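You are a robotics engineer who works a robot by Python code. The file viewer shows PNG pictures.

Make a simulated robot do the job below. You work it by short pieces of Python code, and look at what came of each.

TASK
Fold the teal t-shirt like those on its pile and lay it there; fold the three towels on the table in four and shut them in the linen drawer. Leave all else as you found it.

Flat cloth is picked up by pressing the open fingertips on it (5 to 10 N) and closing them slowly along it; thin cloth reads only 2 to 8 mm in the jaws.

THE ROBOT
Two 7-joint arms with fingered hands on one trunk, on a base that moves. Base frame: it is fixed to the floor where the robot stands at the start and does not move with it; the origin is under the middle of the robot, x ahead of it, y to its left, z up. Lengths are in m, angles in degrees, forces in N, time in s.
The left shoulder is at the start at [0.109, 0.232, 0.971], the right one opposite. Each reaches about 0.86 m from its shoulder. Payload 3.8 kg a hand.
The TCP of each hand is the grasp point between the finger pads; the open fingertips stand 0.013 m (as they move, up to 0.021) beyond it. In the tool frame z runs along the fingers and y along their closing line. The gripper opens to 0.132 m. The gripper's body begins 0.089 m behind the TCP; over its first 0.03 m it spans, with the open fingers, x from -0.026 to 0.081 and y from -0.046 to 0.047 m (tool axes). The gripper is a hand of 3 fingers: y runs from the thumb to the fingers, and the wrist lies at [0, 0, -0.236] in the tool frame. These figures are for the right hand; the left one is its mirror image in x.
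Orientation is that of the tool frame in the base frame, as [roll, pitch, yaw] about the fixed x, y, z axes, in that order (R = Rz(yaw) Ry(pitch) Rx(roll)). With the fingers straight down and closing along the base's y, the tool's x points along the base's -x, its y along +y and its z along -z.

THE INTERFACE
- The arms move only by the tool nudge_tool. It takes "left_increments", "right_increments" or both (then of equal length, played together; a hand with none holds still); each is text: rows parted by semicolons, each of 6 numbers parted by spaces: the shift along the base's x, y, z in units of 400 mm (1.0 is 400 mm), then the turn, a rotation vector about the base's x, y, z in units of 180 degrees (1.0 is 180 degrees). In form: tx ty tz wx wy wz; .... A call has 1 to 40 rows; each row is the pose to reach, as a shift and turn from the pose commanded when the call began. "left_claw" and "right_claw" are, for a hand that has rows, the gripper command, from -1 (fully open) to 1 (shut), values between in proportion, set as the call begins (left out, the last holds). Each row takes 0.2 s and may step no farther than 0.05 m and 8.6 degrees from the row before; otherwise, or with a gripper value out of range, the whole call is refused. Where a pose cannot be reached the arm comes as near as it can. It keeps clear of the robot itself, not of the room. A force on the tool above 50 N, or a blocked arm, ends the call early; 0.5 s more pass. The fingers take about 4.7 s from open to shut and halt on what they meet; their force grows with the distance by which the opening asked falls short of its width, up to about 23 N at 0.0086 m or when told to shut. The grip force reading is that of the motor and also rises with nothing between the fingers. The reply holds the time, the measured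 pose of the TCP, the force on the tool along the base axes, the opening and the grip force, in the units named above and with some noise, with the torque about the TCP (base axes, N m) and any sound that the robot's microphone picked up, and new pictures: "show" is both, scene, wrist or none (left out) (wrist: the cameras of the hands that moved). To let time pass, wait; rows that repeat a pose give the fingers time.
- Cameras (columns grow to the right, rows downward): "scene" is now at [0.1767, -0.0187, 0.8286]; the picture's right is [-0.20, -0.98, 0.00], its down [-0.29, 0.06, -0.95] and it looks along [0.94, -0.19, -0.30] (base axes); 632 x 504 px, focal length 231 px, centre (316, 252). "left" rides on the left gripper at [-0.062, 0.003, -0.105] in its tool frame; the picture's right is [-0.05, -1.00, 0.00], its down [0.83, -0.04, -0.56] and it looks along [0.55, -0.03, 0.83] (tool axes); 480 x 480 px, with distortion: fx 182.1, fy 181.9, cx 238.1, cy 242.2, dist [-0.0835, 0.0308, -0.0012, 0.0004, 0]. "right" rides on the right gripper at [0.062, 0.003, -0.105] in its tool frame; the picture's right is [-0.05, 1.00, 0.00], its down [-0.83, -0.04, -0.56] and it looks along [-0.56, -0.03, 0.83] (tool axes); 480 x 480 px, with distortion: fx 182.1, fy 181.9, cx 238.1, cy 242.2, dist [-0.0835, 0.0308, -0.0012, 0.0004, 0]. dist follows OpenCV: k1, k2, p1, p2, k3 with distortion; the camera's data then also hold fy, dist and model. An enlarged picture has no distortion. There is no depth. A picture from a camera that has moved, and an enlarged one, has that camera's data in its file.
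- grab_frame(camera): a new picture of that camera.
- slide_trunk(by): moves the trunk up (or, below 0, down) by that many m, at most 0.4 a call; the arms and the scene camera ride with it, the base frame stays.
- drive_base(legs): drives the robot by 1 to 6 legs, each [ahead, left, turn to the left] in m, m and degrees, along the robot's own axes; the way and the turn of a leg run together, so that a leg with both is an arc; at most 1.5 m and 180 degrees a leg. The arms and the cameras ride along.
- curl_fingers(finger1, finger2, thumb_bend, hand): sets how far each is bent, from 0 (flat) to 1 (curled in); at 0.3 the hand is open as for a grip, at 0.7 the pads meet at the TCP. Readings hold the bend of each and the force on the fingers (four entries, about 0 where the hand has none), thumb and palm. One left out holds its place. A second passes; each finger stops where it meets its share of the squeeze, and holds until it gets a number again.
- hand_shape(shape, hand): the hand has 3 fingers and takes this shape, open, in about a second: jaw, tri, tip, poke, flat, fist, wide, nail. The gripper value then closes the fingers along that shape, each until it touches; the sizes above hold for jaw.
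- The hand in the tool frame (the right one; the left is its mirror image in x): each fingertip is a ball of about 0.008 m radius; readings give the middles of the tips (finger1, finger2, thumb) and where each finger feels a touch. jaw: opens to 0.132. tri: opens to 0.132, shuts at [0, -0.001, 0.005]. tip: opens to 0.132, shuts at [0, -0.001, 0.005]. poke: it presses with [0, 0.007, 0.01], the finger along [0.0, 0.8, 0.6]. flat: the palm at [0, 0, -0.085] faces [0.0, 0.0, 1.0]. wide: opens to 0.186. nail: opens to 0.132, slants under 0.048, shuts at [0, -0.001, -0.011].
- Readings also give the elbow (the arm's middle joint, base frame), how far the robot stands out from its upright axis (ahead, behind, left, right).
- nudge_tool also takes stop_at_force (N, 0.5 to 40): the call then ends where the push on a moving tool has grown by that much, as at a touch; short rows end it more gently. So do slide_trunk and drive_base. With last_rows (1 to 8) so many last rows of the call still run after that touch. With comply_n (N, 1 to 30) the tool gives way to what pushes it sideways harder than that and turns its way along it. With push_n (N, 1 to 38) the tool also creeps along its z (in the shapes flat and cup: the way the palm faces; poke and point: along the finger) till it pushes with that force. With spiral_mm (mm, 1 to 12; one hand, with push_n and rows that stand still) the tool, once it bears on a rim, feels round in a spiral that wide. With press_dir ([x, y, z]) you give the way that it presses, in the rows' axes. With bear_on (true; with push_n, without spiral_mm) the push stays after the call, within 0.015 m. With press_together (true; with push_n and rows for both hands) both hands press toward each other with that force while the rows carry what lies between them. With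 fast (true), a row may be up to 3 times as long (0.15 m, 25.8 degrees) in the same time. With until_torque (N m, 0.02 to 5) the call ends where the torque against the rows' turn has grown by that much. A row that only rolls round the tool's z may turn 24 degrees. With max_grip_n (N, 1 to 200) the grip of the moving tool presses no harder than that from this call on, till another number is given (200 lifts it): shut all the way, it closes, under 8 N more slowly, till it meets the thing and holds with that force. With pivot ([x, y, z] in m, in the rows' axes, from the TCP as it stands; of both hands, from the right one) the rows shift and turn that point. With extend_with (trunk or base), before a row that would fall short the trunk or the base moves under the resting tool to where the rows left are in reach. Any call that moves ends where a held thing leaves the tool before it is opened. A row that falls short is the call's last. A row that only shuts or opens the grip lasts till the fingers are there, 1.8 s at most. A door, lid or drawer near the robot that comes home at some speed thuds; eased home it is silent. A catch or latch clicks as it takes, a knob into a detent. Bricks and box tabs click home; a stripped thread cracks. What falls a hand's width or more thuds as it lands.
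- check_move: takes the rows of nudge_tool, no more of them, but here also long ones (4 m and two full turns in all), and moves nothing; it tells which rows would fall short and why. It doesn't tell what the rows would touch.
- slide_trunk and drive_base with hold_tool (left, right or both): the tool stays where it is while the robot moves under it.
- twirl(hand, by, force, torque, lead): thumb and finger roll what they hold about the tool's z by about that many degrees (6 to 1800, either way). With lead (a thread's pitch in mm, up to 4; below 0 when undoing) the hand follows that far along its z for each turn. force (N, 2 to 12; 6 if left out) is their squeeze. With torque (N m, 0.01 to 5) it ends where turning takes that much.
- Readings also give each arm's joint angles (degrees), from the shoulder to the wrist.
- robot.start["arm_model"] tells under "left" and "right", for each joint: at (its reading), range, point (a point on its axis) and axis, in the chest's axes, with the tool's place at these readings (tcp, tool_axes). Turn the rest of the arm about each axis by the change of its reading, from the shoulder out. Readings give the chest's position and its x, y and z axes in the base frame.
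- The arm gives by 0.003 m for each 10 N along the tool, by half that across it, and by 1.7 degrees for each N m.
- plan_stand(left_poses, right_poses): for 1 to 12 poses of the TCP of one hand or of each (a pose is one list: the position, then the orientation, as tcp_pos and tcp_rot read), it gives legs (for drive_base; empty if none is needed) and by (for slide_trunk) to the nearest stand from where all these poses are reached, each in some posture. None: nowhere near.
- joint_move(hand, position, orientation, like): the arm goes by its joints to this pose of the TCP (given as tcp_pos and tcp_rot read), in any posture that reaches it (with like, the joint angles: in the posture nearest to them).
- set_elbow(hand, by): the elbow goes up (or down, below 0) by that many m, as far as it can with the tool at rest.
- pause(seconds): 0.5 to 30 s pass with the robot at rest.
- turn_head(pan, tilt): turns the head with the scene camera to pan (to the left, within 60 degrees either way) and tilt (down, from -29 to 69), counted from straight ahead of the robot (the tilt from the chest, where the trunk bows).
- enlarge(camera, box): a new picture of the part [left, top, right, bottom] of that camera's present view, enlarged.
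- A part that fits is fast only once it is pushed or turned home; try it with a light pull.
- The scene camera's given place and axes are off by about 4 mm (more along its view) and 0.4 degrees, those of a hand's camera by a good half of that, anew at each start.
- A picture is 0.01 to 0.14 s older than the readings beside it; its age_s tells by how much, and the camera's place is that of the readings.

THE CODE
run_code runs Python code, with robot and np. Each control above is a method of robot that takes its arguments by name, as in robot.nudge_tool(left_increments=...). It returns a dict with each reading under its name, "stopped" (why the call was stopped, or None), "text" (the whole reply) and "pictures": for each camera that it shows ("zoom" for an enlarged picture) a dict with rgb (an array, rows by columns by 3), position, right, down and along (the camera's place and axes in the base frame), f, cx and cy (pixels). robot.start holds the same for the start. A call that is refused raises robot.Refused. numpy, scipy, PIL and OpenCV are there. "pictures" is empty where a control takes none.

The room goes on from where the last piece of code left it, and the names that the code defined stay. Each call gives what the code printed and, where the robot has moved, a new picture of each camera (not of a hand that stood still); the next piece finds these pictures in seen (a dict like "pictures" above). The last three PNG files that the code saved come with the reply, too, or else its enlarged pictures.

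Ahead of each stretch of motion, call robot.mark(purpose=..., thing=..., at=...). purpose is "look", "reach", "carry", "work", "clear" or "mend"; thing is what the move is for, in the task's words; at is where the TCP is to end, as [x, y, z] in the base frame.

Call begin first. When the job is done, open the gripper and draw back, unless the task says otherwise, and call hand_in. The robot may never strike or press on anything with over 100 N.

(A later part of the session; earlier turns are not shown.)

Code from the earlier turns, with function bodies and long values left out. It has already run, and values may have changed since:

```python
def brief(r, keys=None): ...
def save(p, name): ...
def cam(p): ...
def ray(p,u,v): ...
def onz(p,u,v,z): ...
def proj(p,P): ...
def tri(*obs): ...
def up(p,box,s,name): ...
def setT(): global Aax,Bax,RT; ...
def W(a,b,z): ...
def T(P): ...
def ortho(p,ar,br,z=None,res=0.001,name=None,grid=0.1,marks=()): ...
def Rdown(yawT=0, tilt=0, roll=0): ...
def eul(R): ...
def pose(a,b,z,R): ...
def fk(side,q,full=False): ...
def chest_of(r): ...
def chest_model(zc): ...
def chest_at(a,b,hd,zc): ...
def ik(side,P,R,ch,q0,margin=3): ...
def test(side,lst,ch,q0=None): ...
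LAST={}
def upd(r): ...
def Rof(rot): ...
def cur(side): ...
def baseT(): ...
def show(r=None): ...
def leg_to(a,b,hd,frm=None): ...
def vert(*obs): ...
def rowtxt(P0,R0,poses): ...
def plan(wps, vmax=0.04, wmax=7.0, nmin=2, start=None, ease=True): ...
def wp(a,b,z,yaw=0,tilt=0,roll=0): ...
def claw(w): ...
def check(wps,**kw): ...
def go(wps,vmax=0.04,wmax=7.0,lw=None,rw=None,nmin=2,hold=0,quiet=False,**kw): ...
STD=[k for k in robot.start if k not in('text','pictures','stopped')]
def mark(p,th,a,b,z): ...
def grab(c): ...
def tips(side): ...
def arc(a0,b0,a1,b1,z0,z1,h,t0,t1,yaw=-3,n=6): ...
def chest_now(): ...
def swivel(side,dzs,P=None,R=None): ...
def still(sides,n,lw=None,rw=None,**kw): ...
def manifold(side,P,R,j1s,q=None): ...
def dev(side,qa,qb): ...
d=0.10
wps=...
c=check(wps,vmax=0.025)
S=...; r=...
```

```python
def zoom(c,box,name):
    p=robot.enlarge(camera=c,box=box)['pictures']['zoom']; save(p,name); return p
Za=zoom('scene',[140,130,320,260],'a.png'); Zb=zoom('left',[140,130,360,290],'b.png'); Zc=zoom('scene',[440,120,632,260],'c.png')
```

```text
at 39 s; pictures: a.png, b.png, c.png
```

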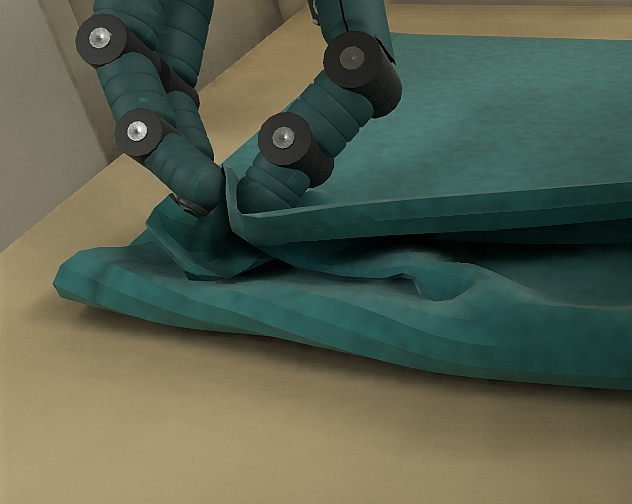

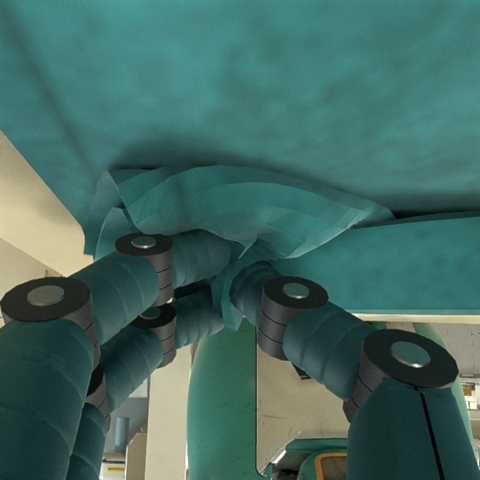

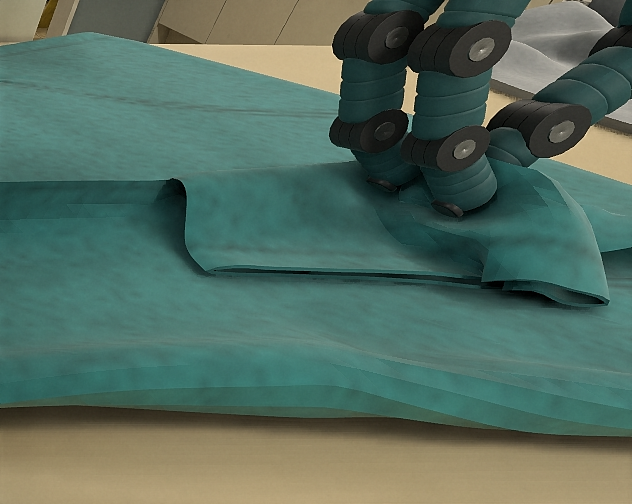

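```python
wps={'left':[wp(0.275,0.932,0.888,-3,-28),wp(0.18,0.937,0.885,-3,-10),wp(0.122,0.94,0.838,-3,0)],'right':[wp(0.28,0.461,0.912,-3,-9),wp(0.195,0.466,0.922,-3,-7),wp(0.15,0.469,0.905,-3,-6)]}
c=check(wps,vmax=0.025)
if 'every row' in c['text']:
    mark('mend','teal t-shirt',0.122,0.94,0.838)
    r=go(wps,vmax=0.025)
    r=still(['left'],9,lw=0.055)
```

```text
13 rows: left hand would fall short: row 12, 13 (row 12: joint 4 at its end (1 is at the shoulder); short by 0.005 m and 1.0 degrees; the last pose is in reach with the trunk moved by -0.05 m; with extend_with the robot looks for a place from which the rows are in reach)
left fingertips at the last pose, as now bent (base frame): [[0.83, 1.071, 0.834], [0.807, 1.08, 0.834], [0.812, 1.062, 0.834]]
right fingertips at the last pose, as now bent (base frame): [[0.663, 0.636, 0.899], [0.689, 0.634, 0.901], [0.67, 0.621, 0.901]]
at 39 s; pictures: scene
```

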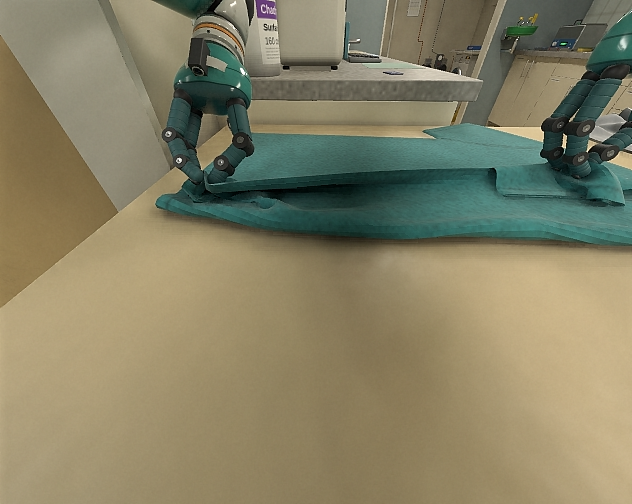

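```python
mark('mend','teal t-shirt',0.122,0.94,0.838)
r=go({'left':[wp(0.272,0.932,0.886,-3,-15)],'right':[wp(0.272,0.461,0.915,-3,-8)]},vmax=0.025,quiet=True)
r=upd(robot.drive_base(legs=[[-0.072,0.006,0]])); show(r)
wps={'left':[wp(0.15,0.939,0.868,-3,-6),wp(0.122,0.94,0.838,-3,0)],'right':[wp(0.17,0.467,0.915,-3,-7),wp(0.15,0.469,0.905,-3,-6)]}
c=check(wps,vmax=0.02)
if 'every row' in c['text']:
    r=go(wps,vmax=0.02)
    r=still(['left'],9,lw=0.055)
```

```text
EXTRA ["left joints allow a turn about the tool's z of: [140.0, -230.0]", "right joints allow a turn about the tool's z of: [230.0, -120.0]"]
t 42.5 stopped: None {}
  left T [0.1998 0.9356 0.8865] z [-0.26  0.01 -0.97] y [ 0.05  1.   -0.  ] F [-0.1 -0.7  0. ] w 0.0 g 23.2 ff [0.0, 0.0, 0.0, 0.0, 0.0, 0.1] q [110, 58, -90, 103, -70, 83, -30]
  right T [0.2    0.4643 0.9156] z [-0.14  0.01 -0.99] y [ 0.06  1.   -0.  ] F [-0.   0.6  0.1] w 0.001 g 22.6 ff [0.1, 0.1, 0.0, 0.1, 0.0, 0.0] q [-48, 131, 59, 105, 115, -74, -49]
  base [-0.223  0.783  2.1  ] chest [0.4611, 1.0458, 1.1272] trunk [-0.424, 0.057]
6 rows: every row is in reach
left fingertips at the last pose, as now bent (base frame): [[0.83, 1.07, 0.833], [0.808, 1.079, 0.834], [0.813, 1.062, 0.834]]
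right fingertips at the last pose, as now bent (base frame): [[0.664, 0.636, 0.899], [0.69, 0.634, 0.901], [0.67, 0.621, 0.901]]
EXTRA ["left joints allow a turn about the tool's z of: [170.0, -170.0]", "right joints allow a turn about the tool's z of: [210.0, -130.0]"]
t 44.3 stopped: None {}
  left T [0.1227 0.9396 0.8379] z [ 0. -0. -1.] y [ 0.05  1.   -0.  ] F [ 0.4 -1.2  1.1] w 0.0 g 23.1 ff [0.1, 0.0, 0.0, 0.0, 0.1, 0.0] q [107, 65, -95, 133, -96, 70, -3]
  right T [0.1508 0.4691 0.9048] z [-0.1   0.01 -0.99] y [0.05 1.   0.  ] F [0.2 1.1 0.1] w 0.001 g 23.3 ff [0.0, 0.0, 0.0, 0.0, 0.1, 0.0] q [-45, 123, 58, 119, 109, -72, -41]
  base [-0.223  0.784  2.1  ] chest [0.4621, 1.0458, 1.127] trunk [-0.424, 0.057]
EXTRA ['left_mean force: [-0.14, -0.39, 0.3]', 'right_mean force: [0.47, 0.26, -0.02]']
t 47.1 stopped: None {}
  left T [0.123  0.94   0.8379] z [ 0.  0. -1.] y [0.05 1.   0.  ] F [ 0.1 -0.1  0.2] w 0.0546 g 0.1 ff [0.0, 0.0, 0.0, 0.0, 0.0, 0.0] q [107, 65, -95, 133, -96, 70, -3]
  right T [0.1506 0.4691 0.9046] z [-0.11  0.01 -0.99] y [0.05 1.   0.  ] F [0.3 0.2 0. ] w 0.0005 g 23.0 ff [0.0, 0.1, 0.1, 0.0, 0.0, 0.0] q [-45, 123, 58, 119, 109, -72, -41]
  base [-0.223  0.784  2.1  ] chest [0.4622, 1.0458, 1.1269] trunk [-0.424, 0.057]
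at 47 s; pictures: scene, right, left
```

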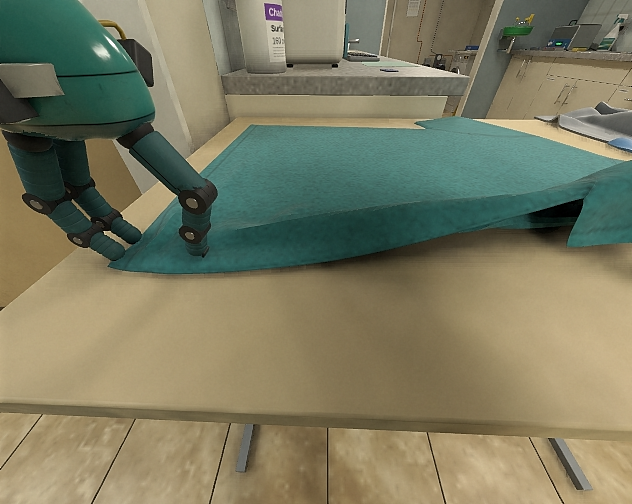

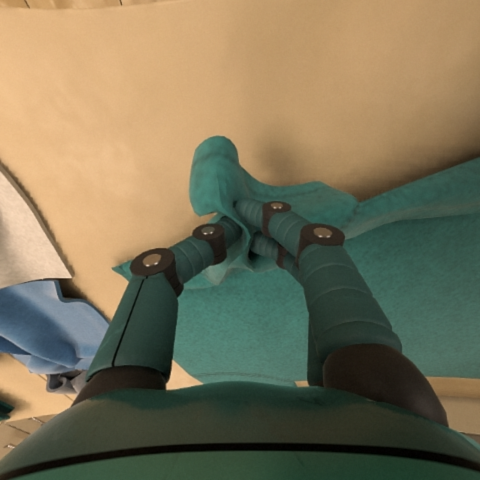

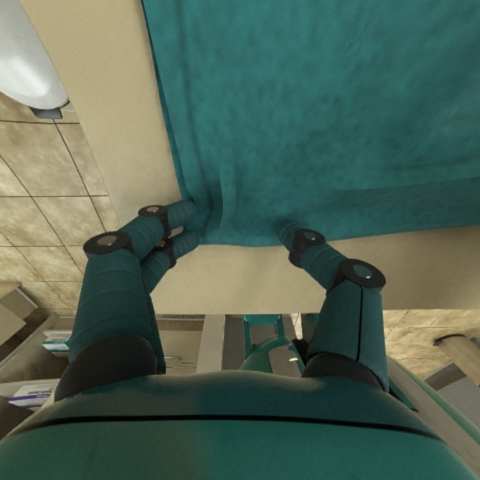

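```python
ortho(seen['left'],(0.0,0.3),(0.8,1.1),z=0.823,res=0.0005,name='a.png',grid=0.05,marks=[t[:2] for t in tips('left')])
ortho(seen['scene'],(0.0,0.72),(0.2,1.1),z=0.823,name='b.png');
wps={'left':[wp(0.125,0.945,0.858,20),wp(0.13,0.955,0.858,70),wp(0.131,0.958,0.843,87)]}
check(wps)
for y in (87,):
  check({'left':wps['left']+[wp(0.16,0.957,0.875,y,0,10),wp(0.22,0.953,0.885,y,0,25),wp(0.26,0.951,0.855,y,0,50)]})
```

```text
13 rows: every row is in reach
left fingertips at the last pose, as now bent (base frame): [[0.806, 1.113, 0.838], [0.796, 1.091, 0.838], [0.865, 1.073, 0.839]]
21 rows: every row is in reach
left fingertips at the last pose, as now bent (base frame): [[0.931, 1.056, 0.878], [0.921, 1.034, 0.878], [0.968, 1.025, 0.825]]
at 47 s; pictures: scene, a.png, b.png
```

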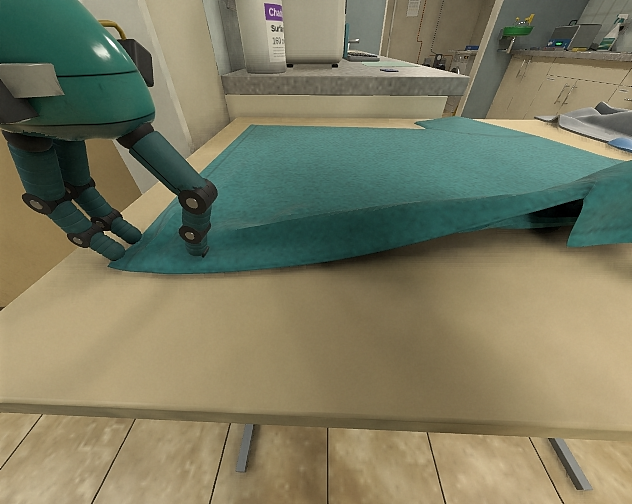

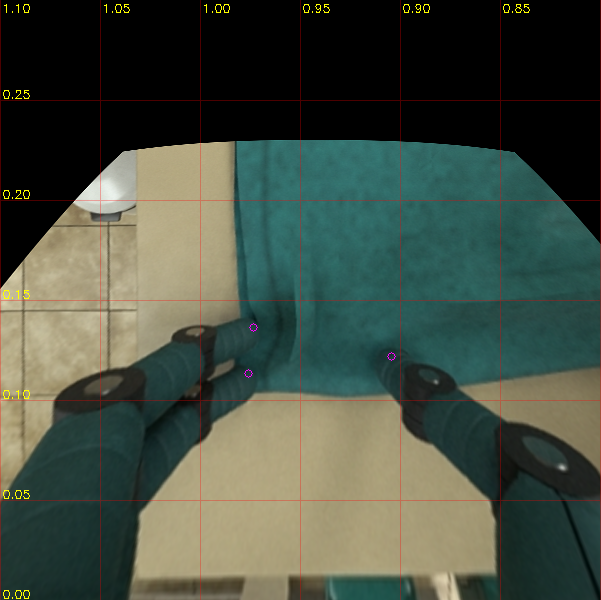

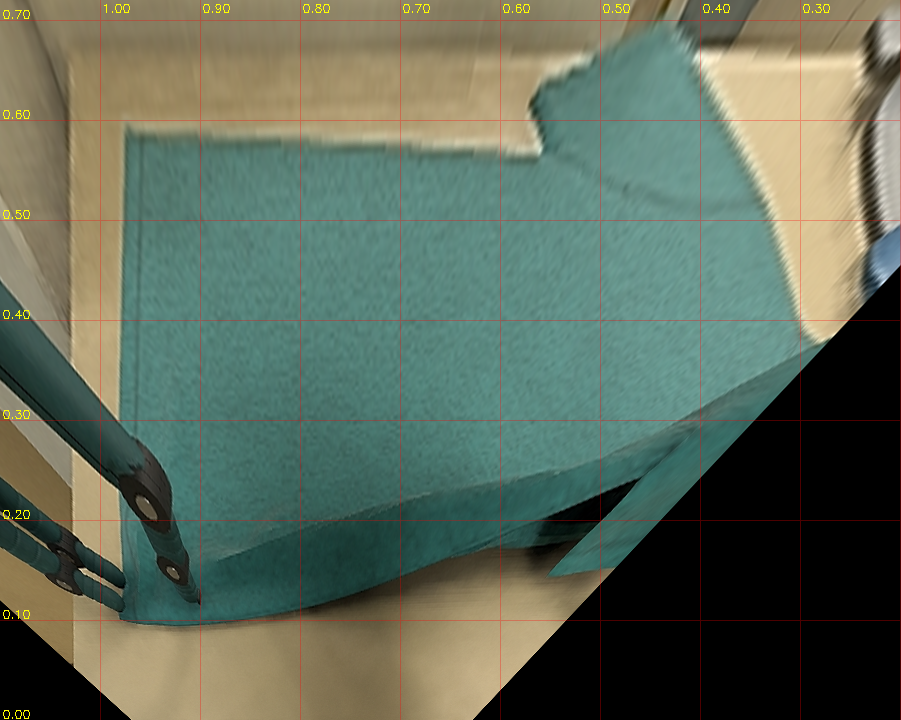

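```python
mark('reach','teal t-shirt',0.132,0.955,0.843)
r=go({'left':[wp(0.125,0.944,0.858,12),wp(0.13,0.953,0.856,68),wp(0.132,0.955,0.843,87)]},lw=0.034)
ortho(grab('left'),(0.0,0.3),(0.8,1.1),z=0.823,res=0.0005,name='a.png',grid=0.05,marks=[t[:2] for t in tips('left')]);
```

```text
EXTRA ["left joints allow a turn about the tool's z of: [250.0, -90.0]"]
t 50.0 stopped: None {}
  left T [0.1317 0.9551 0.8426] z [ 0.  0. -1.] y [-1.    0.05 -0.  ] F [-0.  -0.2  0.1] w 0.0335 g 0.0 ff [0.0, 0.0, 0.0, 0.1, 0.0, 0.0] q [105, 68, -92, 132, -95, 72, 82]
  right T [0.1506 0.4691 0.9046] z [-0.11  0.01 -0.99] y [0.05 1.   0.  ] F [0.1 0.5 0.2] w 0.0005 g 22.8 ff [0.0, 0.0, 0.1, 0.0, 0.0, 0.0] q [-45, 123, 58, 119, 109, -72, -41]
  base [-0.223  0.784  2.1  ] chest [0.4623, 1.0458, 1.1266] trunk [-0.424, 0.057]
at 50 s; pictures: scene, left, a.png
```

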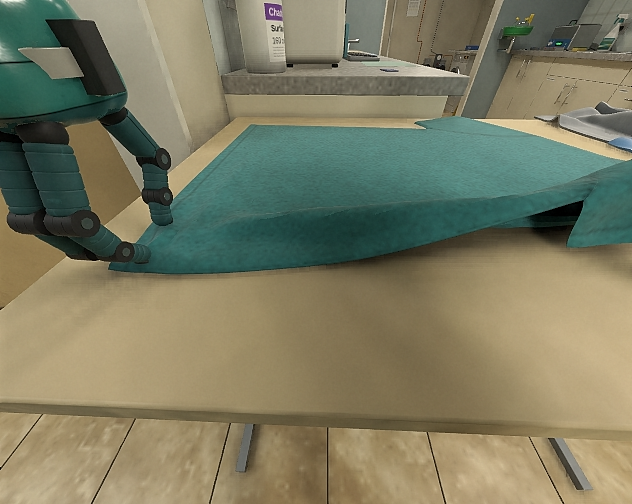

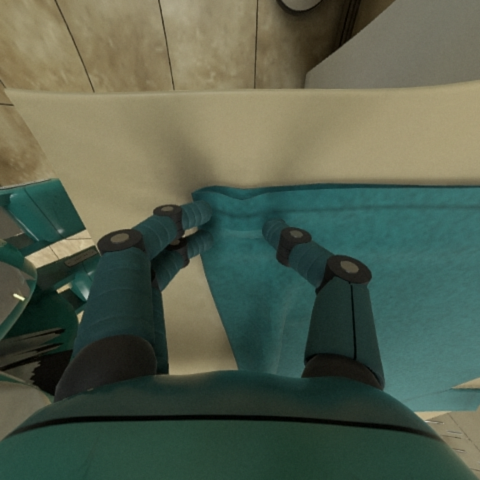

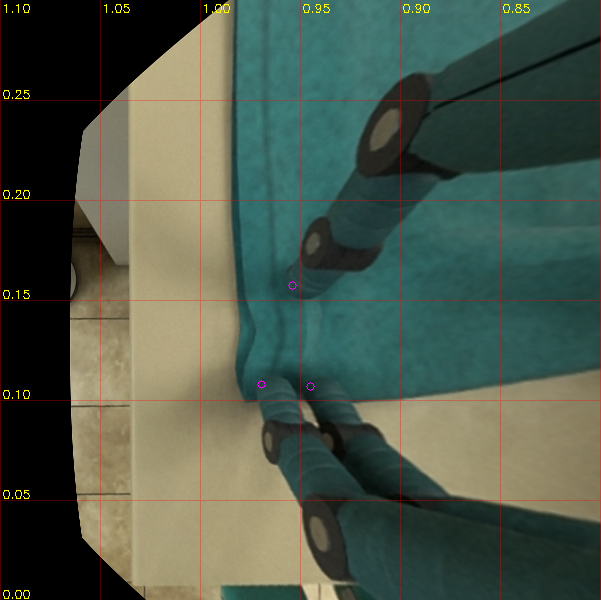

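```python
def rel(sides,ds,n,lw=None,rw=None,hold=0,quiet=False,**kw):
    # ds: {side: shift in table axes}, linear over n rows, from the commanded pose
    args={}
    for s in sides:
        d=RT@np.array(ds.get(s,(0,0,0)),float)/0.4
        rows=['%.5f %.5f %.5f 0 0 0'%tuple(d*min(1,(i+1)/n)) for i in range(n+hold)]
        args[s+'_increments']='; '.join(rows)
    if lw is not None: args['left_claw']=claw(lw)
    if rw is not None: args['right_claw']=claw(rw)
    r=upd(robot.nudge_tool(**args,**kw))
    extra=[l for l in r['text'].split('\n') if not any(l.startswith(k+':') for k in STD) and 'joints allow' not in l]
    if extra: print('EXTRA',extra)
    if not quiet: show(r)
    return r
mark('work','teal t-shirt',0.146,0.955,0.834)
r=rel(['left'],{'left':(0,0,-0.004)},1,hold=5,push_n=6)
r=rel(['left'],{'left':(0.014,0,0)},8,hold=2,lw=0,push_n=6)
```

```text
EXTRA ['left_mean force: [-0.01, 0.55, 4.5]', 'right_mean force: [0.32, 0.3, 0.12]']
t 51.7 stopped: None {}
  left T [0.1314 0.9554 0.8342] z [ 0.  0. -1.] y [-1.    0.06 -0.  ] F [-0.5  0.8  6.5] w 0.0338 g 0.0 ff [0.1, 0.0, 0.1, 0.1, 0.0, 0.0] q [104, 67, -93, 132, -97, 71, 82]
  right T [0.1504 0.469  0.9044] z [-0.11  0.01 -0.99] y [0.05 1.   0.  ] F [0.1 0.5 0.1] w 0.0005 g 22.5 ff [0.1, 0.0, 0.0, 0.1, 0.0, 0.0] q [-45, 123, 58, 119, 109, -72, -41]
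  base [-0.223  0.784  2.1  ] chest [0.462, 1.0458, 1.1267] trunk [-0.424, 0.057]
EXTRA ['left_mean force: [-0.85, -0.08, 5.18]', 'right_mean force: [0.29, 0.3, 0.15]']
t 54.2 stopped: None {}
  left T [0.146  0.955  0.8343] z [ 0. -0. -1.] y [-1.    0.06 -0.  ] F [-0.2 -0.1  3.5] w 0.0 g 22.8 ff [0.0, 0.0, 0.0, 0.0, 0.1, 0.0] q [104, 67, -92, 129, -96, 71, 80]
  right T [0.1505 0.4691 0.9046] z [-0.1   0.01 -0.99] y [0.05 1.   0.  ] F [0.2 0.4 0.2] w 0.0005 g 22.8 ff [0.0, 0.0, 0.0, 0.0, 0.0, 0.0] q [-45, 123, 58, 119, 109, -72, -41]
  base [-0.223  0.784  2.1  ] chest [0.4621, 1.0458, 1.1266] trunk [-0.424, 0.057]
at 54 s; pictures: scene, left
```

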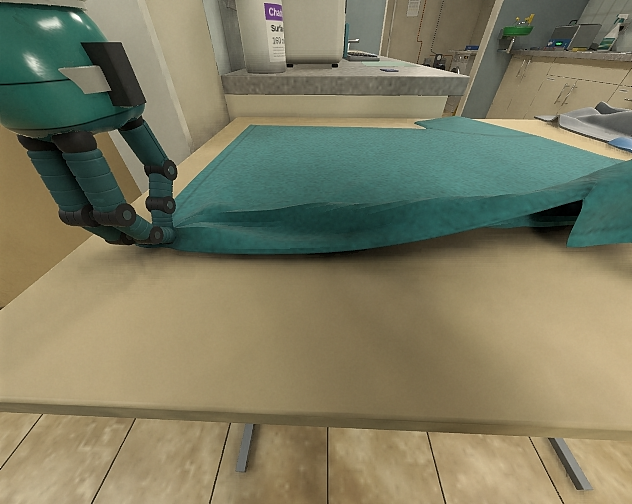

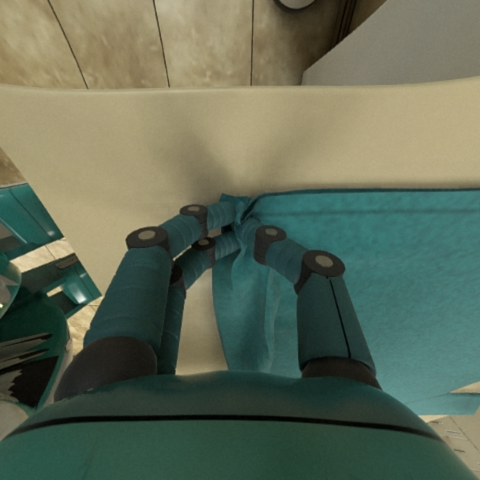

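```python
wps={'left':[wp(0.16,0.956,0.862,87,0,8),wp(0.21,0.955,0.882,87,0,26),wp(0.273,0.953,0.857,87,0,52)],'right':[wp(0.17,0.466,0.908,-3,-7),wp(0.215,0.462,0.90,-3,-9),wp(0.275,0.458,0.852,-3,-12)]}
c=check(wps,vmax=0.025)
if 'every row' in c['text']:
    mark('work','teal t-shirt',0.273,0.953,0.857)
    r=go(wps,vmax=0.025)
    ortho(grab('scene'),(0.0,0.72),(0.2,1.1),z=0.823,name='b.png');
```

```text
9 rows: left hand would fall short: row 8, 9 (row 8: joint 6 at its end (1 is at the shoulder); short by 0.004 m and 1.0 degrees; no clear posture reaches the last pose from here; it does with the base 0.1 m ahead and 0.0 to the left; it does with the tool turned by [-12.0, -27.0, 0.0] degrees about the base axes; with extend_with the robot looks for a place from which the rows are in reach)
left fingertips at the last pose, as now bent (base frame): [[0.961, 1.045, 0.858], [0.952, 1.023, 0.856], [0.964, 1.03, 0.846]]
right fingertips at the last pose, as now bent (base frame): [[0.775, 0.581, 0.848], [0.801, 0.578, 0.848], [0.782, 0.566, 0.848]]
at 54 s; pictures: scene
```

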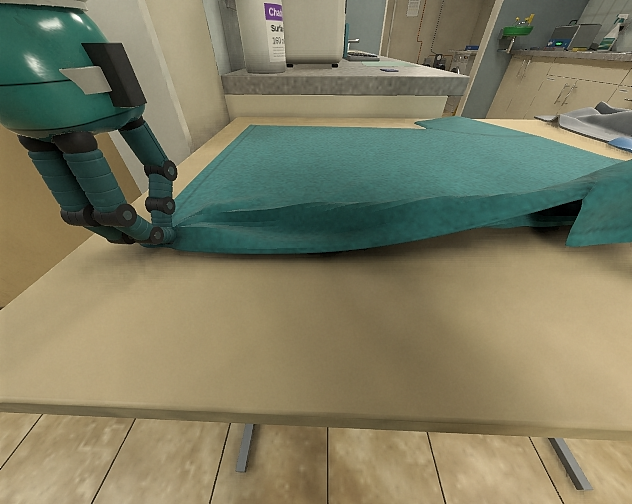

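```python
for rl in (44,40,36):
    wps={'left':[wp(0.16,0.956,0.862,87,0,8),wp(0.21,0.955,0.882,87,0,24),wp(0.270,0.953,0.859,87,0,rl)],'right':[wp(0.17,0.466,0.908,-3,-7),wp(0.215,0.462,0.90,-3,-9),wp(0.275,0.458,0.852,-3,-12)]}
    c=check(wps,vmax=0.025)
    if 'every row' in c['text']:
        mark('work','teal t-shirt',0.270,0.953,0.859)
        r=go(wps,vmax=0.025)
        ortho(grab('scene'),(0.0,0.72),(0.2,1.1),z=0.823,name='b.png');break
```

```text
8 rows: every row is in reach
left fingertips at the last pose, as now bent (base frame): [[0.958, 1.046, 0.859], [0.949, 1.024, 0.857], [0.963, 1.031, 0.849]]
right fingertips at the last pose, as now bent (base frame): [[0.775, 0.581, 0.848], [0.801, 0.578, 0.848], [0.782, 0.566, 0.848]]
EXTRA ["left joints allow a turn about the tool's z of: [190.0, -150.0]", "right joints allow a turn about the tool's z of: [230.0, -110.0]"]
t 56.6 stopped: None {}
  left T [0.2692 0.9538 0.8572] z [-0.69  0.04 -0.72] y [-0.72  0.04  0.69] F [-0.4  1.3 -0.1] w 0.0 g 22.9 ff [0.0, 0.0, 0.0, 0.1, 0.0, 0.0] q [103, 28, -93, 34, -59, 115, 23]
  right T [0.2752 0.4587 0.8523] z [-0.21  0.01 -0.98] y [ 0.05  1.   -0.01] F [0.1 0.1 0.5] w 0.0003 g 22.9 ff [0.0, 0.0, 0.1, 0.0, 0.0, 0.1] q [-65, 147, 64, 78, 120, -74, -62]
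  base [-0.223  0.783  2.1  ] chest [0.461, 1.0462, 1.1286] trunk [-0.424, 0.057]
at 57 s; pictures: scene, right, left, b.png
```

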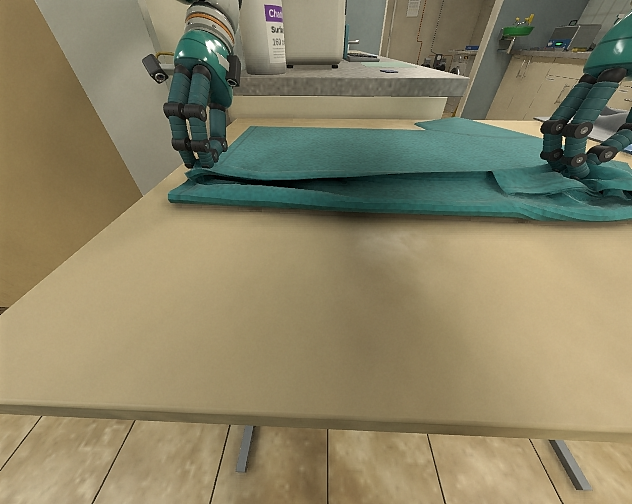

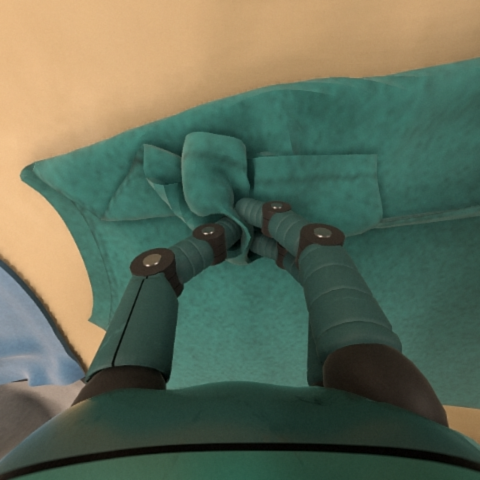

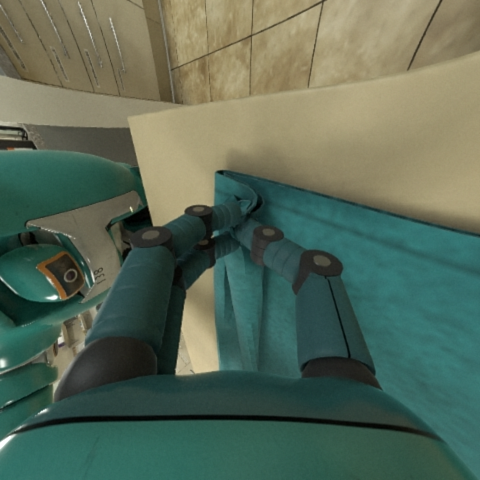

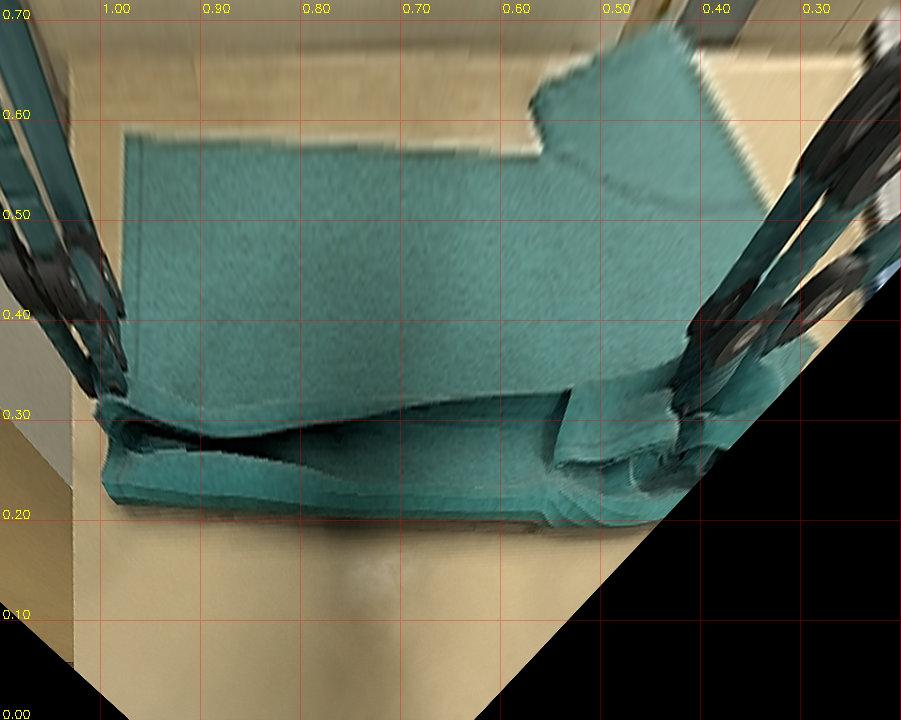

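```python
ortho(seen['right'],(0.1,0.5),(0.2,0.75),z=0.825,res=0.0005,grid=0.05,name='a.png'); Zb=zoom('left',[170,140,330,300],'b.png')
```

```text
at 57 s; pictures: a.png, b.png
```

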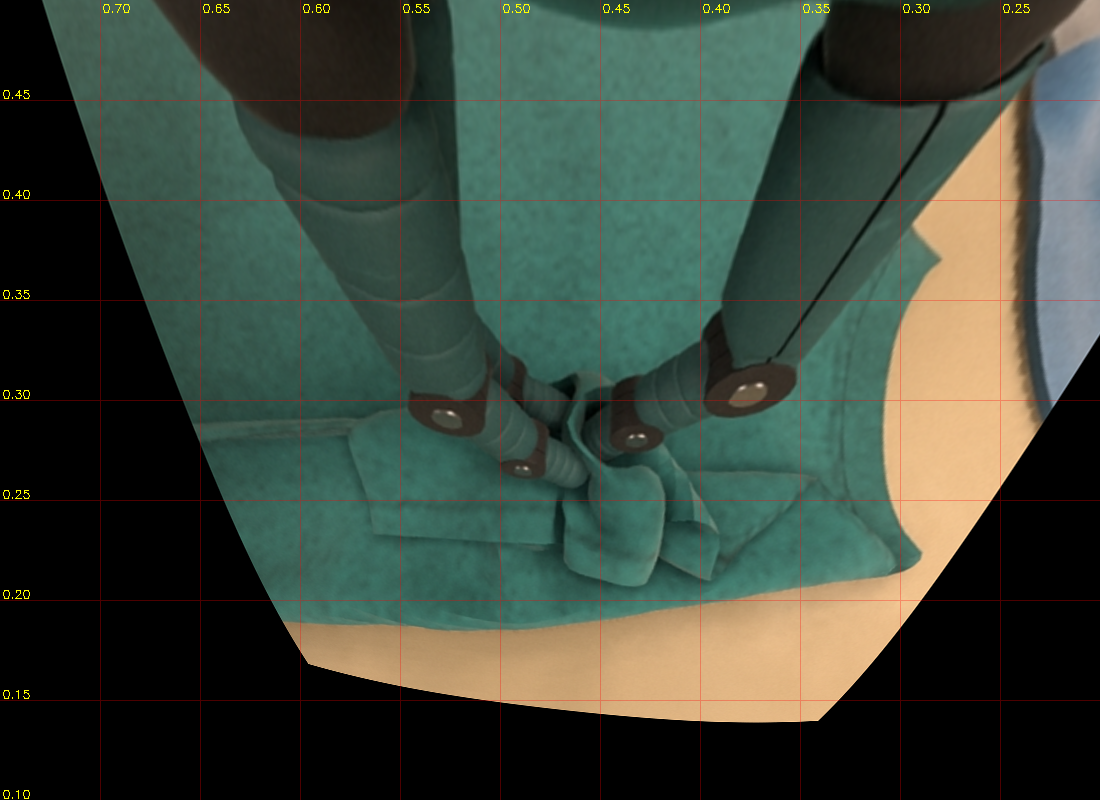

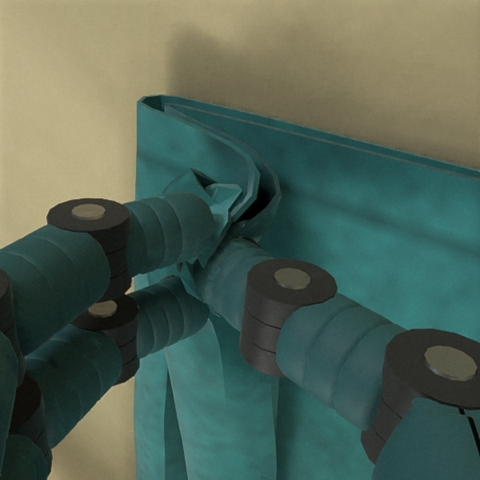

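```python
wps={'right':[wp(0.24,0.46,0.895,-3,-9),wp(0.14,0.465,0.895,-3,-7),wp(0.095,0.468,0.862,-3,-6),wp(0.125,0.467,0.840,-3,-4)]}
c=check(wps,vmax=0.03)
if 'every row' in c['text']:
    mark('mend','teal t-shirt',0.125,0.467,0.84)
    r=go(wps,vmax=0.03)
    r=rel(['right'],{'right':(0,0,0.002)},8,rw=0.055)
    ortho(grab('right'),(-0.02,0.4),(0.2,0.75),z=0.825,res=0.0005,grid=0.05,name='a.png');
```

```text
10 rows: every row is in reach
right fingertips at the last pose, as now bent (base frame): [[0.639, 0.643, 0.834], [0.665, 0.64, 0.837], [0.646, 0.628, 0.836]]
EXTRA ["right joints allow a turn about the tool's z of: [220.0, -130.0]"]
t 59.8 stopped: None {}
  left T [0.2698 0.9535 0.8576] z [-0.7   0.04 -0.72] y [-0.72  0.04  0.7 ] F [-0.1  1.4  0.3] w 0.0 g 23.1 ff [0.1, 0.0, 0.0, 0.0, 0.0, 0.0] q [103, 27, -93, 34, -59, 116, 23]
  right T [0.1252 0.4658 0.8395] z [-0.07  0.01 -1.  ] y [0.05 1.   0.  ] F [0.  0.4 0.2] w 0.0002 g 23.3 ff [0.0, 0.0, 0.1, 0.1, 0.0, 0.0] q [-50, 124, 50, 125, 98, -60, -35]
  base [-0.223  0.784  2.1  ] chest [0.4621, 1.0456, 1.1271] trunk [-0.424, 0.057]
t 62.2 stopped: None {}
  left T [0.2697 0.9535 0.8576] z [-0.7   0.04 -0.72] y [-0.72  0.04  0.7 ] F [-0.2  1.4  0.1] w 0.0 g 22.7 ff [0.1, 0.0, 0.1, 0.1, 0.0, 0.0] q [103, 27, -93, 34, -59, 116, 23]
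  right T [0.125  0.4657 0.8418] z [-0.07  0.01 -1.  ] y [0.05 1.   0.01] F [0.2 0.3 0.2] w 0.0551 g 0.0 ff [0.1, 0.0, 0.1, 0.0, 0.0, 0.0] q [-50, 124, 51, 125, 98, -60, -35]
  base [-0.223  0.784  2.1  ] chest [0.462, 1.0457, 1.1271] trunk [-0.424, 0.057]
at 62 s; pictures: scene, right, a.png
```

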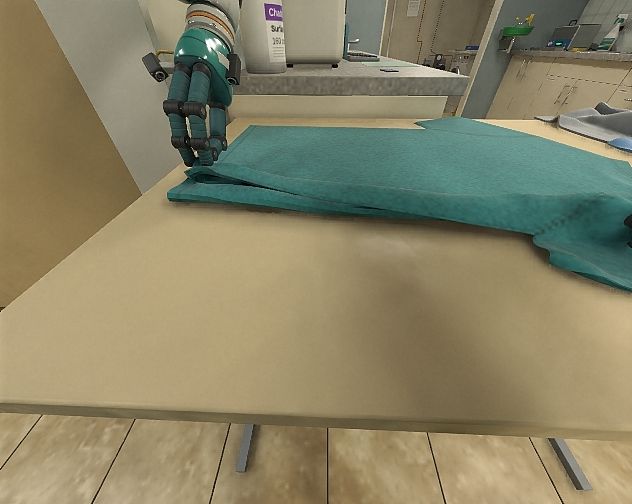

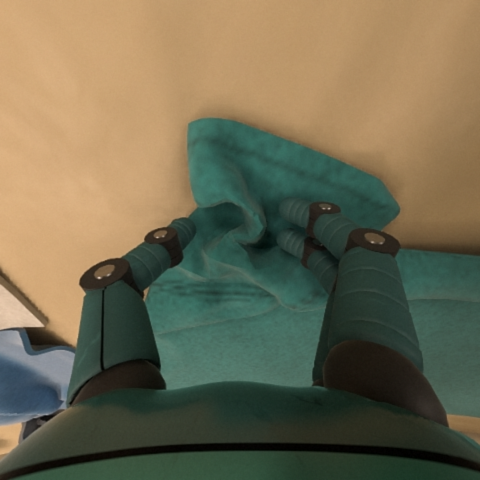

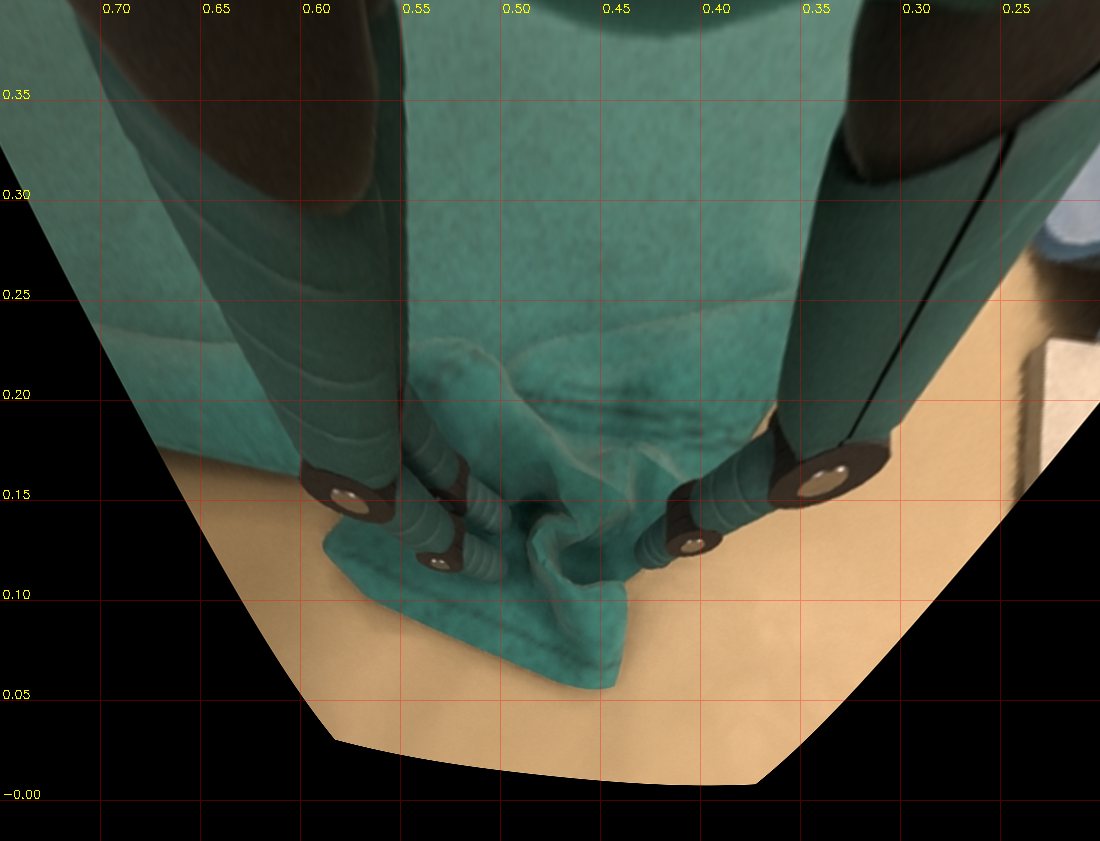

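```python
ch=chest_now(); q0=np.array(LAST['right_joint angles'])
qa,_,_=ik('right',*wp(0.125,0.467,0.885,-3,-4),ch,q0)
q1,e,er=ik('right',*wp(0.111,0.49,0.885,64),ch,[60,85,-55,130,85,-85,35]); print(np.round(q1),e,er)
for f in np.linspace(0,1,7):
    p,R_=fk('right',qa+(q1-qa)*f); print('  ',T(ch[0]+ch[1]@p).round(3))
q=test('right',[(0.111,0.49,0.834,64,0),(0.10,0.49,1.015,80,0),(0.095,0.49,0.965,85,0),(0.2,0.48,0.975,95,0,10),(0.29,0.475,0.93,110,0,15),(0.345,0.47,0.855,120,0,20)],ch,q1)
```

```text
[ 64. 100. -47. 140.  93. -78. -91.] 3.632516333256484e-06 0.0017496390166197215
   [0.125 0.467 0.885]
   [0.122 0.442 0.893]
   [0.117 0.43  0.895]
   [0.114 0.432 0.893]
   [0.112 0.445 0.888]
   [0.111 0.467 0.885]
   [0.111 0.49  0.885]
   right (0.111, 0.49, 0.834, 64, 0) err 0.000 0.0 [58, 95, -51, 139, 82, -75, -89]
   right (0.1, 0.49, 1.015, 80, 0) err 0.000 0.0 [77, 106, -34, 137, 116, -93, -111]
   right (0.095, 0.49, 0.965, 85, 0) err 0.000 0.0 [63, 107, -30, 141, 109, -85, -115]
   right (0.2, 0.48, 0.975, 95, 0, 10) err 0.000 0.0 [78, 83, -41, 111, 104, -108, -133]
   right (0.29, 0.475, 0.93, 110, 0, 15) err 0.000 0.0 [86, 67, -53, 85, 92, -112, -160]
   right (0.345, 0.47, 0.855, 120, 0, 20) err 0.016 7.4 [95, 60, -76, 73, 90, -99, -169]
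at 62 s; pictures: none, as the robot has not moved
```

```python
mark('reach','teal t-shirt',0.111,0.49,0.846)
r=go({'right':[wp(0.125,0.467,0.89,-3,-4)]},quiet=True)
P,R_=wp(0.111,0.49,0.89,64)
r=upd(robot.joint_move(hand='right',position=P.round(4).tolist(),orientation=eul(R_),like=q1.round(1).tolist())); show(r)
r=go({'right':[wp(0.111,0.49,0.856,64)]},rw=0.03,vmax=0.02)
ortho(grab('right'),(-0.02,0.3),(0.3,0.7),z=0.825,res=0.0005,grid=0.05,name='a.png',marks=[t[:2] for t in tips('right')]);
```

```text
EXTRA ["right joints allow a turn about the tool's z of: [210.0, -130.0]"]
t 67.3 stopped: None {}
  left T [0.2697 0.9535 0.8576] z [-0.7   0.04 -0.72] y [-0.72  0.04  0.7 ] F [0.1 1.3 0.3] w 0.0 g 23.1 ff [0.1, 0.1, 0.1, 0.0, 0.0, 0.0] q [103, 27, -93, 34, -59, 116, 23]
  right T [0.1106 0.4903 0.8903] z [-0.  0. -1.] y [-0.9   0.44  0.  ] F [-0.2  0.2  0.2] w 0.0549 g 0.2 ff [0.0, 0.1, 0.0, 0.0, 0.0, 0.1] q [62, 100, -44, 140, 94, -79, -92]
  base [-0.223  0.784  2.1  ] chest [0.4619, 1.0457, 1.1275] trunk [-0.424, 0.057]
EXTRA ["right joints allow a turn about the tool's z of: [260.0, -80.0]"]
t 68.4 stopped: None {}
  left T [0.2697 0.9535 0.8576] z [-0.7   0.04 -0.72] y [-0.72  0.04  0.7 ] F [-0.3  1.2  0.2] w 0.0 g 23.4 ff [0.0, 0.0, 0.0, 0.1, 0.0, 0.0] q [103, 27, -93, 33, -59, 116, 23]
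  right T [0.1111 0.4898 0.8551] z [-0.   -0.01 -1.  ] y [-0.9   0.44 -0.  ] F [0.1 0.4 0.3] w 0.0277 g 0.1 ff [0.0, 0.0, 0.0, 0.0, 0.0, 0.0] q [58, 96, -47, 140, 86, -78, -90]
  base [-0.223  0.784  2.1  ] chest [0.4618, 1.0457, 1.1276] trunk [-0.424, 0.057]
at 69 s; pictures: scene, right, a.png
```

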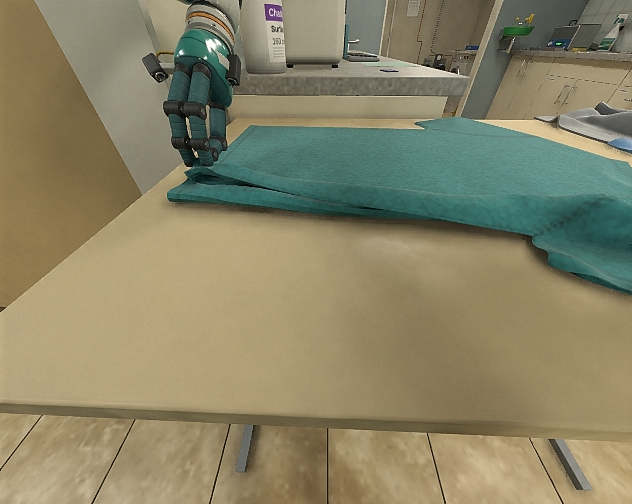

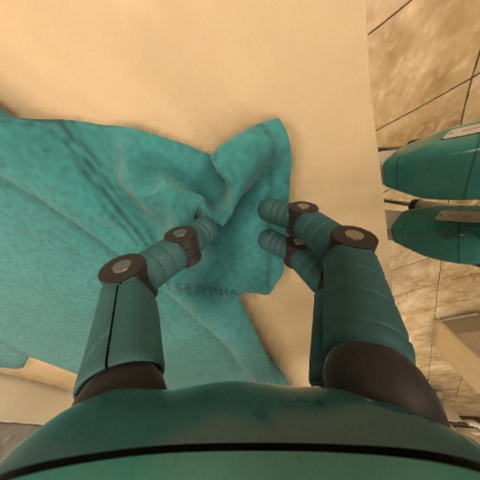

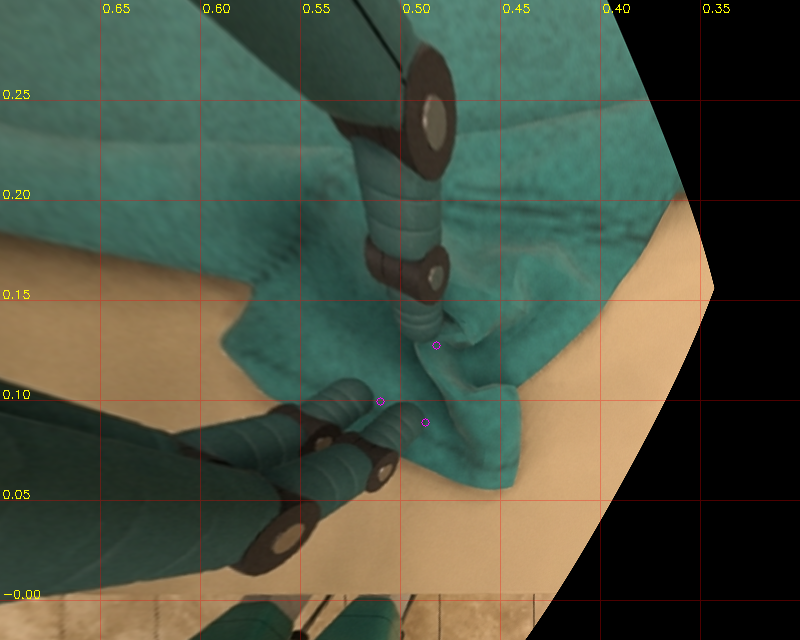

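```python
mark('work','teal t-shirt',0.11,0.505,0.834)
r=go({'right':[wp(0.11,0.505,0.839,64)]},vmax=0.012,quiet=True)
r=rel(['right'],{},1,hold=5,push_n=6)
r=rel(['right'],{'right':(0.008,-0.004,0)},7,hold=2,rw=0,push_n=6)
wps={'right':[wp(0.112,0.502,0.90,68),wp(0.10,0.503,1.005,80),wp(0.098,0.503,0.965,85)]}
c=check(wps,vmax=0.03)
if 'every row' in c['text']:
    mark('work','teal t-shirt',0.098,0.503,0.965)
    r=go(wps,vmax=0.03)
    ortho(grab('right'),(0.0,0.5),(0.15,0.85),z=0.823,res=0.0007,grid=0.05,name='a.png');
```

```text
EXTRA ["right joints allow a turn about the tool's z of: [260.0, -80.0]"]
EXTRA ['left_mean force: [0.27, 1.23, 0.19]', 'right_mean force: [-0.18, 0.21, 2.09]']
t 70.8 stopped: None {}
  left T [0.2694 0.9536 0.8576] z [-0.7   0.04 -0.72] y [-0.72  0.04  0.7 ] F [-0.2  1.1  0.2] w 0.0 g 23.4 ff [0.1, 0.0, 0.0, 0.0, 0.0, 0.0] q [103, 27, -93, 33, -59, 116, 23]
  right T [0.1096 0.5047 0.8334] z [-0.  0. -1.] y [-0.9   0.44  0.  ] F [-0.8 -0.4  6.5] w 0.0296 g 0.1 ff [0.0, 0.0, 0.0, 0.0, 0.0, 0.0] q [57, 91, -49, 140, 81, -78, -86]
  base [-0.223  0.784  2.1  ] chest [0.4615, 1.046, 1.1276] trunk [-0.424, 0.057]
EXTRA ['left_mean force: [0.29, 1.21, 0.13]', 'right_mean force: [-0.62, 1.1, 6.7]']
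t 73.1 stopped: None {}
  left T [0.2696 0.9534 0.8574] z [-0.7   0.04 -0.72] y [-0.72  0.04  0.7 ] F [-0.1  1.4  0.1] w 0.0 g 22.7 ff [0.0, 0.1, 0.0, 0.1, 0.0, 0.1] q [103, 27, -93, 34, -59, 116, 23]
  right T [0.1185 0.5013 0.8335] z [-0.  0. -1.] y [-0.9   0.44  0.  ] F [-0.2  0.2  3.7] w 0.0 g 23.3 ff [0.0, 0.0, 0.0, 0.0, 0.0, 0.0] q [58, 91, -49, 138, 82, -78, -88]
  base [-0.223  0.784  2.1  ] chest [0.4619, 1.0458, 1.1275] trunk [-0.424, 0.057]
10 rows: every row is in reach
right fingertips at the last pose, as now bent (base frame): [[0.627, 0.667, 0.959], [0.637, 0.688, 0.958], [0.643, 0.672, 0.96]]
EXTRA ["right joints allow a turn about the tool's z of: [280.0, -60.0]"]
t 75.7 stopped: None {}
  left T [0.2697 0.9534 0.8577] z [-0.7   0.04 -0.72] y [-0.72  0.04  0.7 ] F [-0.4  0.7  0.1] w 0.0 g 23.3 ff [0.0, 0.0, 0.1, 0.0, 0.0, 0.1] q [103, 27, -93, 34, -59, 116, 23]
  right T [0.0971 0.5034 0.9634] z [ 0.  0. -1.] y [-1.    0.09  0.  ] F [-0.1  0.4 -0.3] w 0.0 g 23.0 ff [0.0, 0.0, 0.0, 0.0, 0.0, 0.2] q [69, 102, -34, 142, 108, -88, -110]
  base [-0.223  0.784  2.1  ] chest [0.4619, 1.0457, 1.1275] trunk [-0.424, 0.057]
at 76 s; pictures: scene, right, a.png
```

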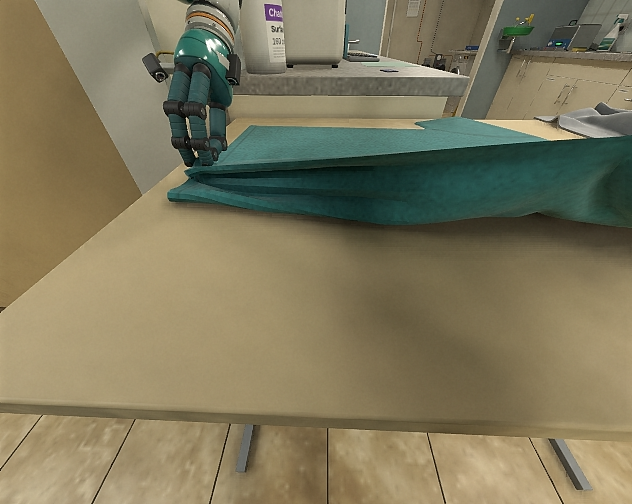

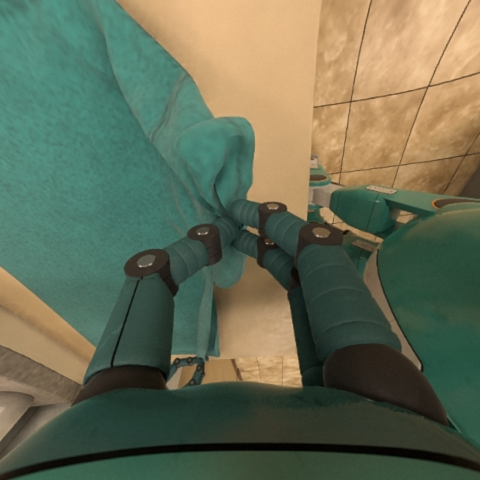

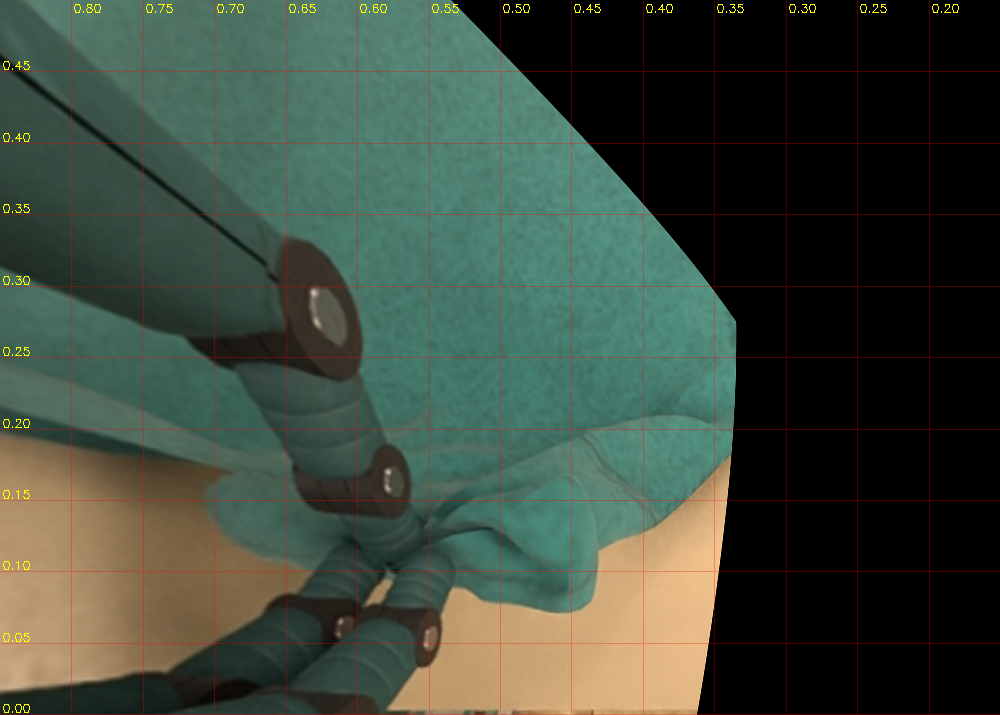

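```python
mark('look','teal t-shirt',0.098,0.503,0.965)
r=upd(robot.turn_head(pan=-35,tilt=36)); Za=zoom('scene',[300,80,600,320],'a.png')
ortho(r['pictures']['scene'],(0.0,0.72),(0.1,0.9),z=0.823,name='b.png');
```

```text
at 77 s; pictures: scene, a.png, b.png
```

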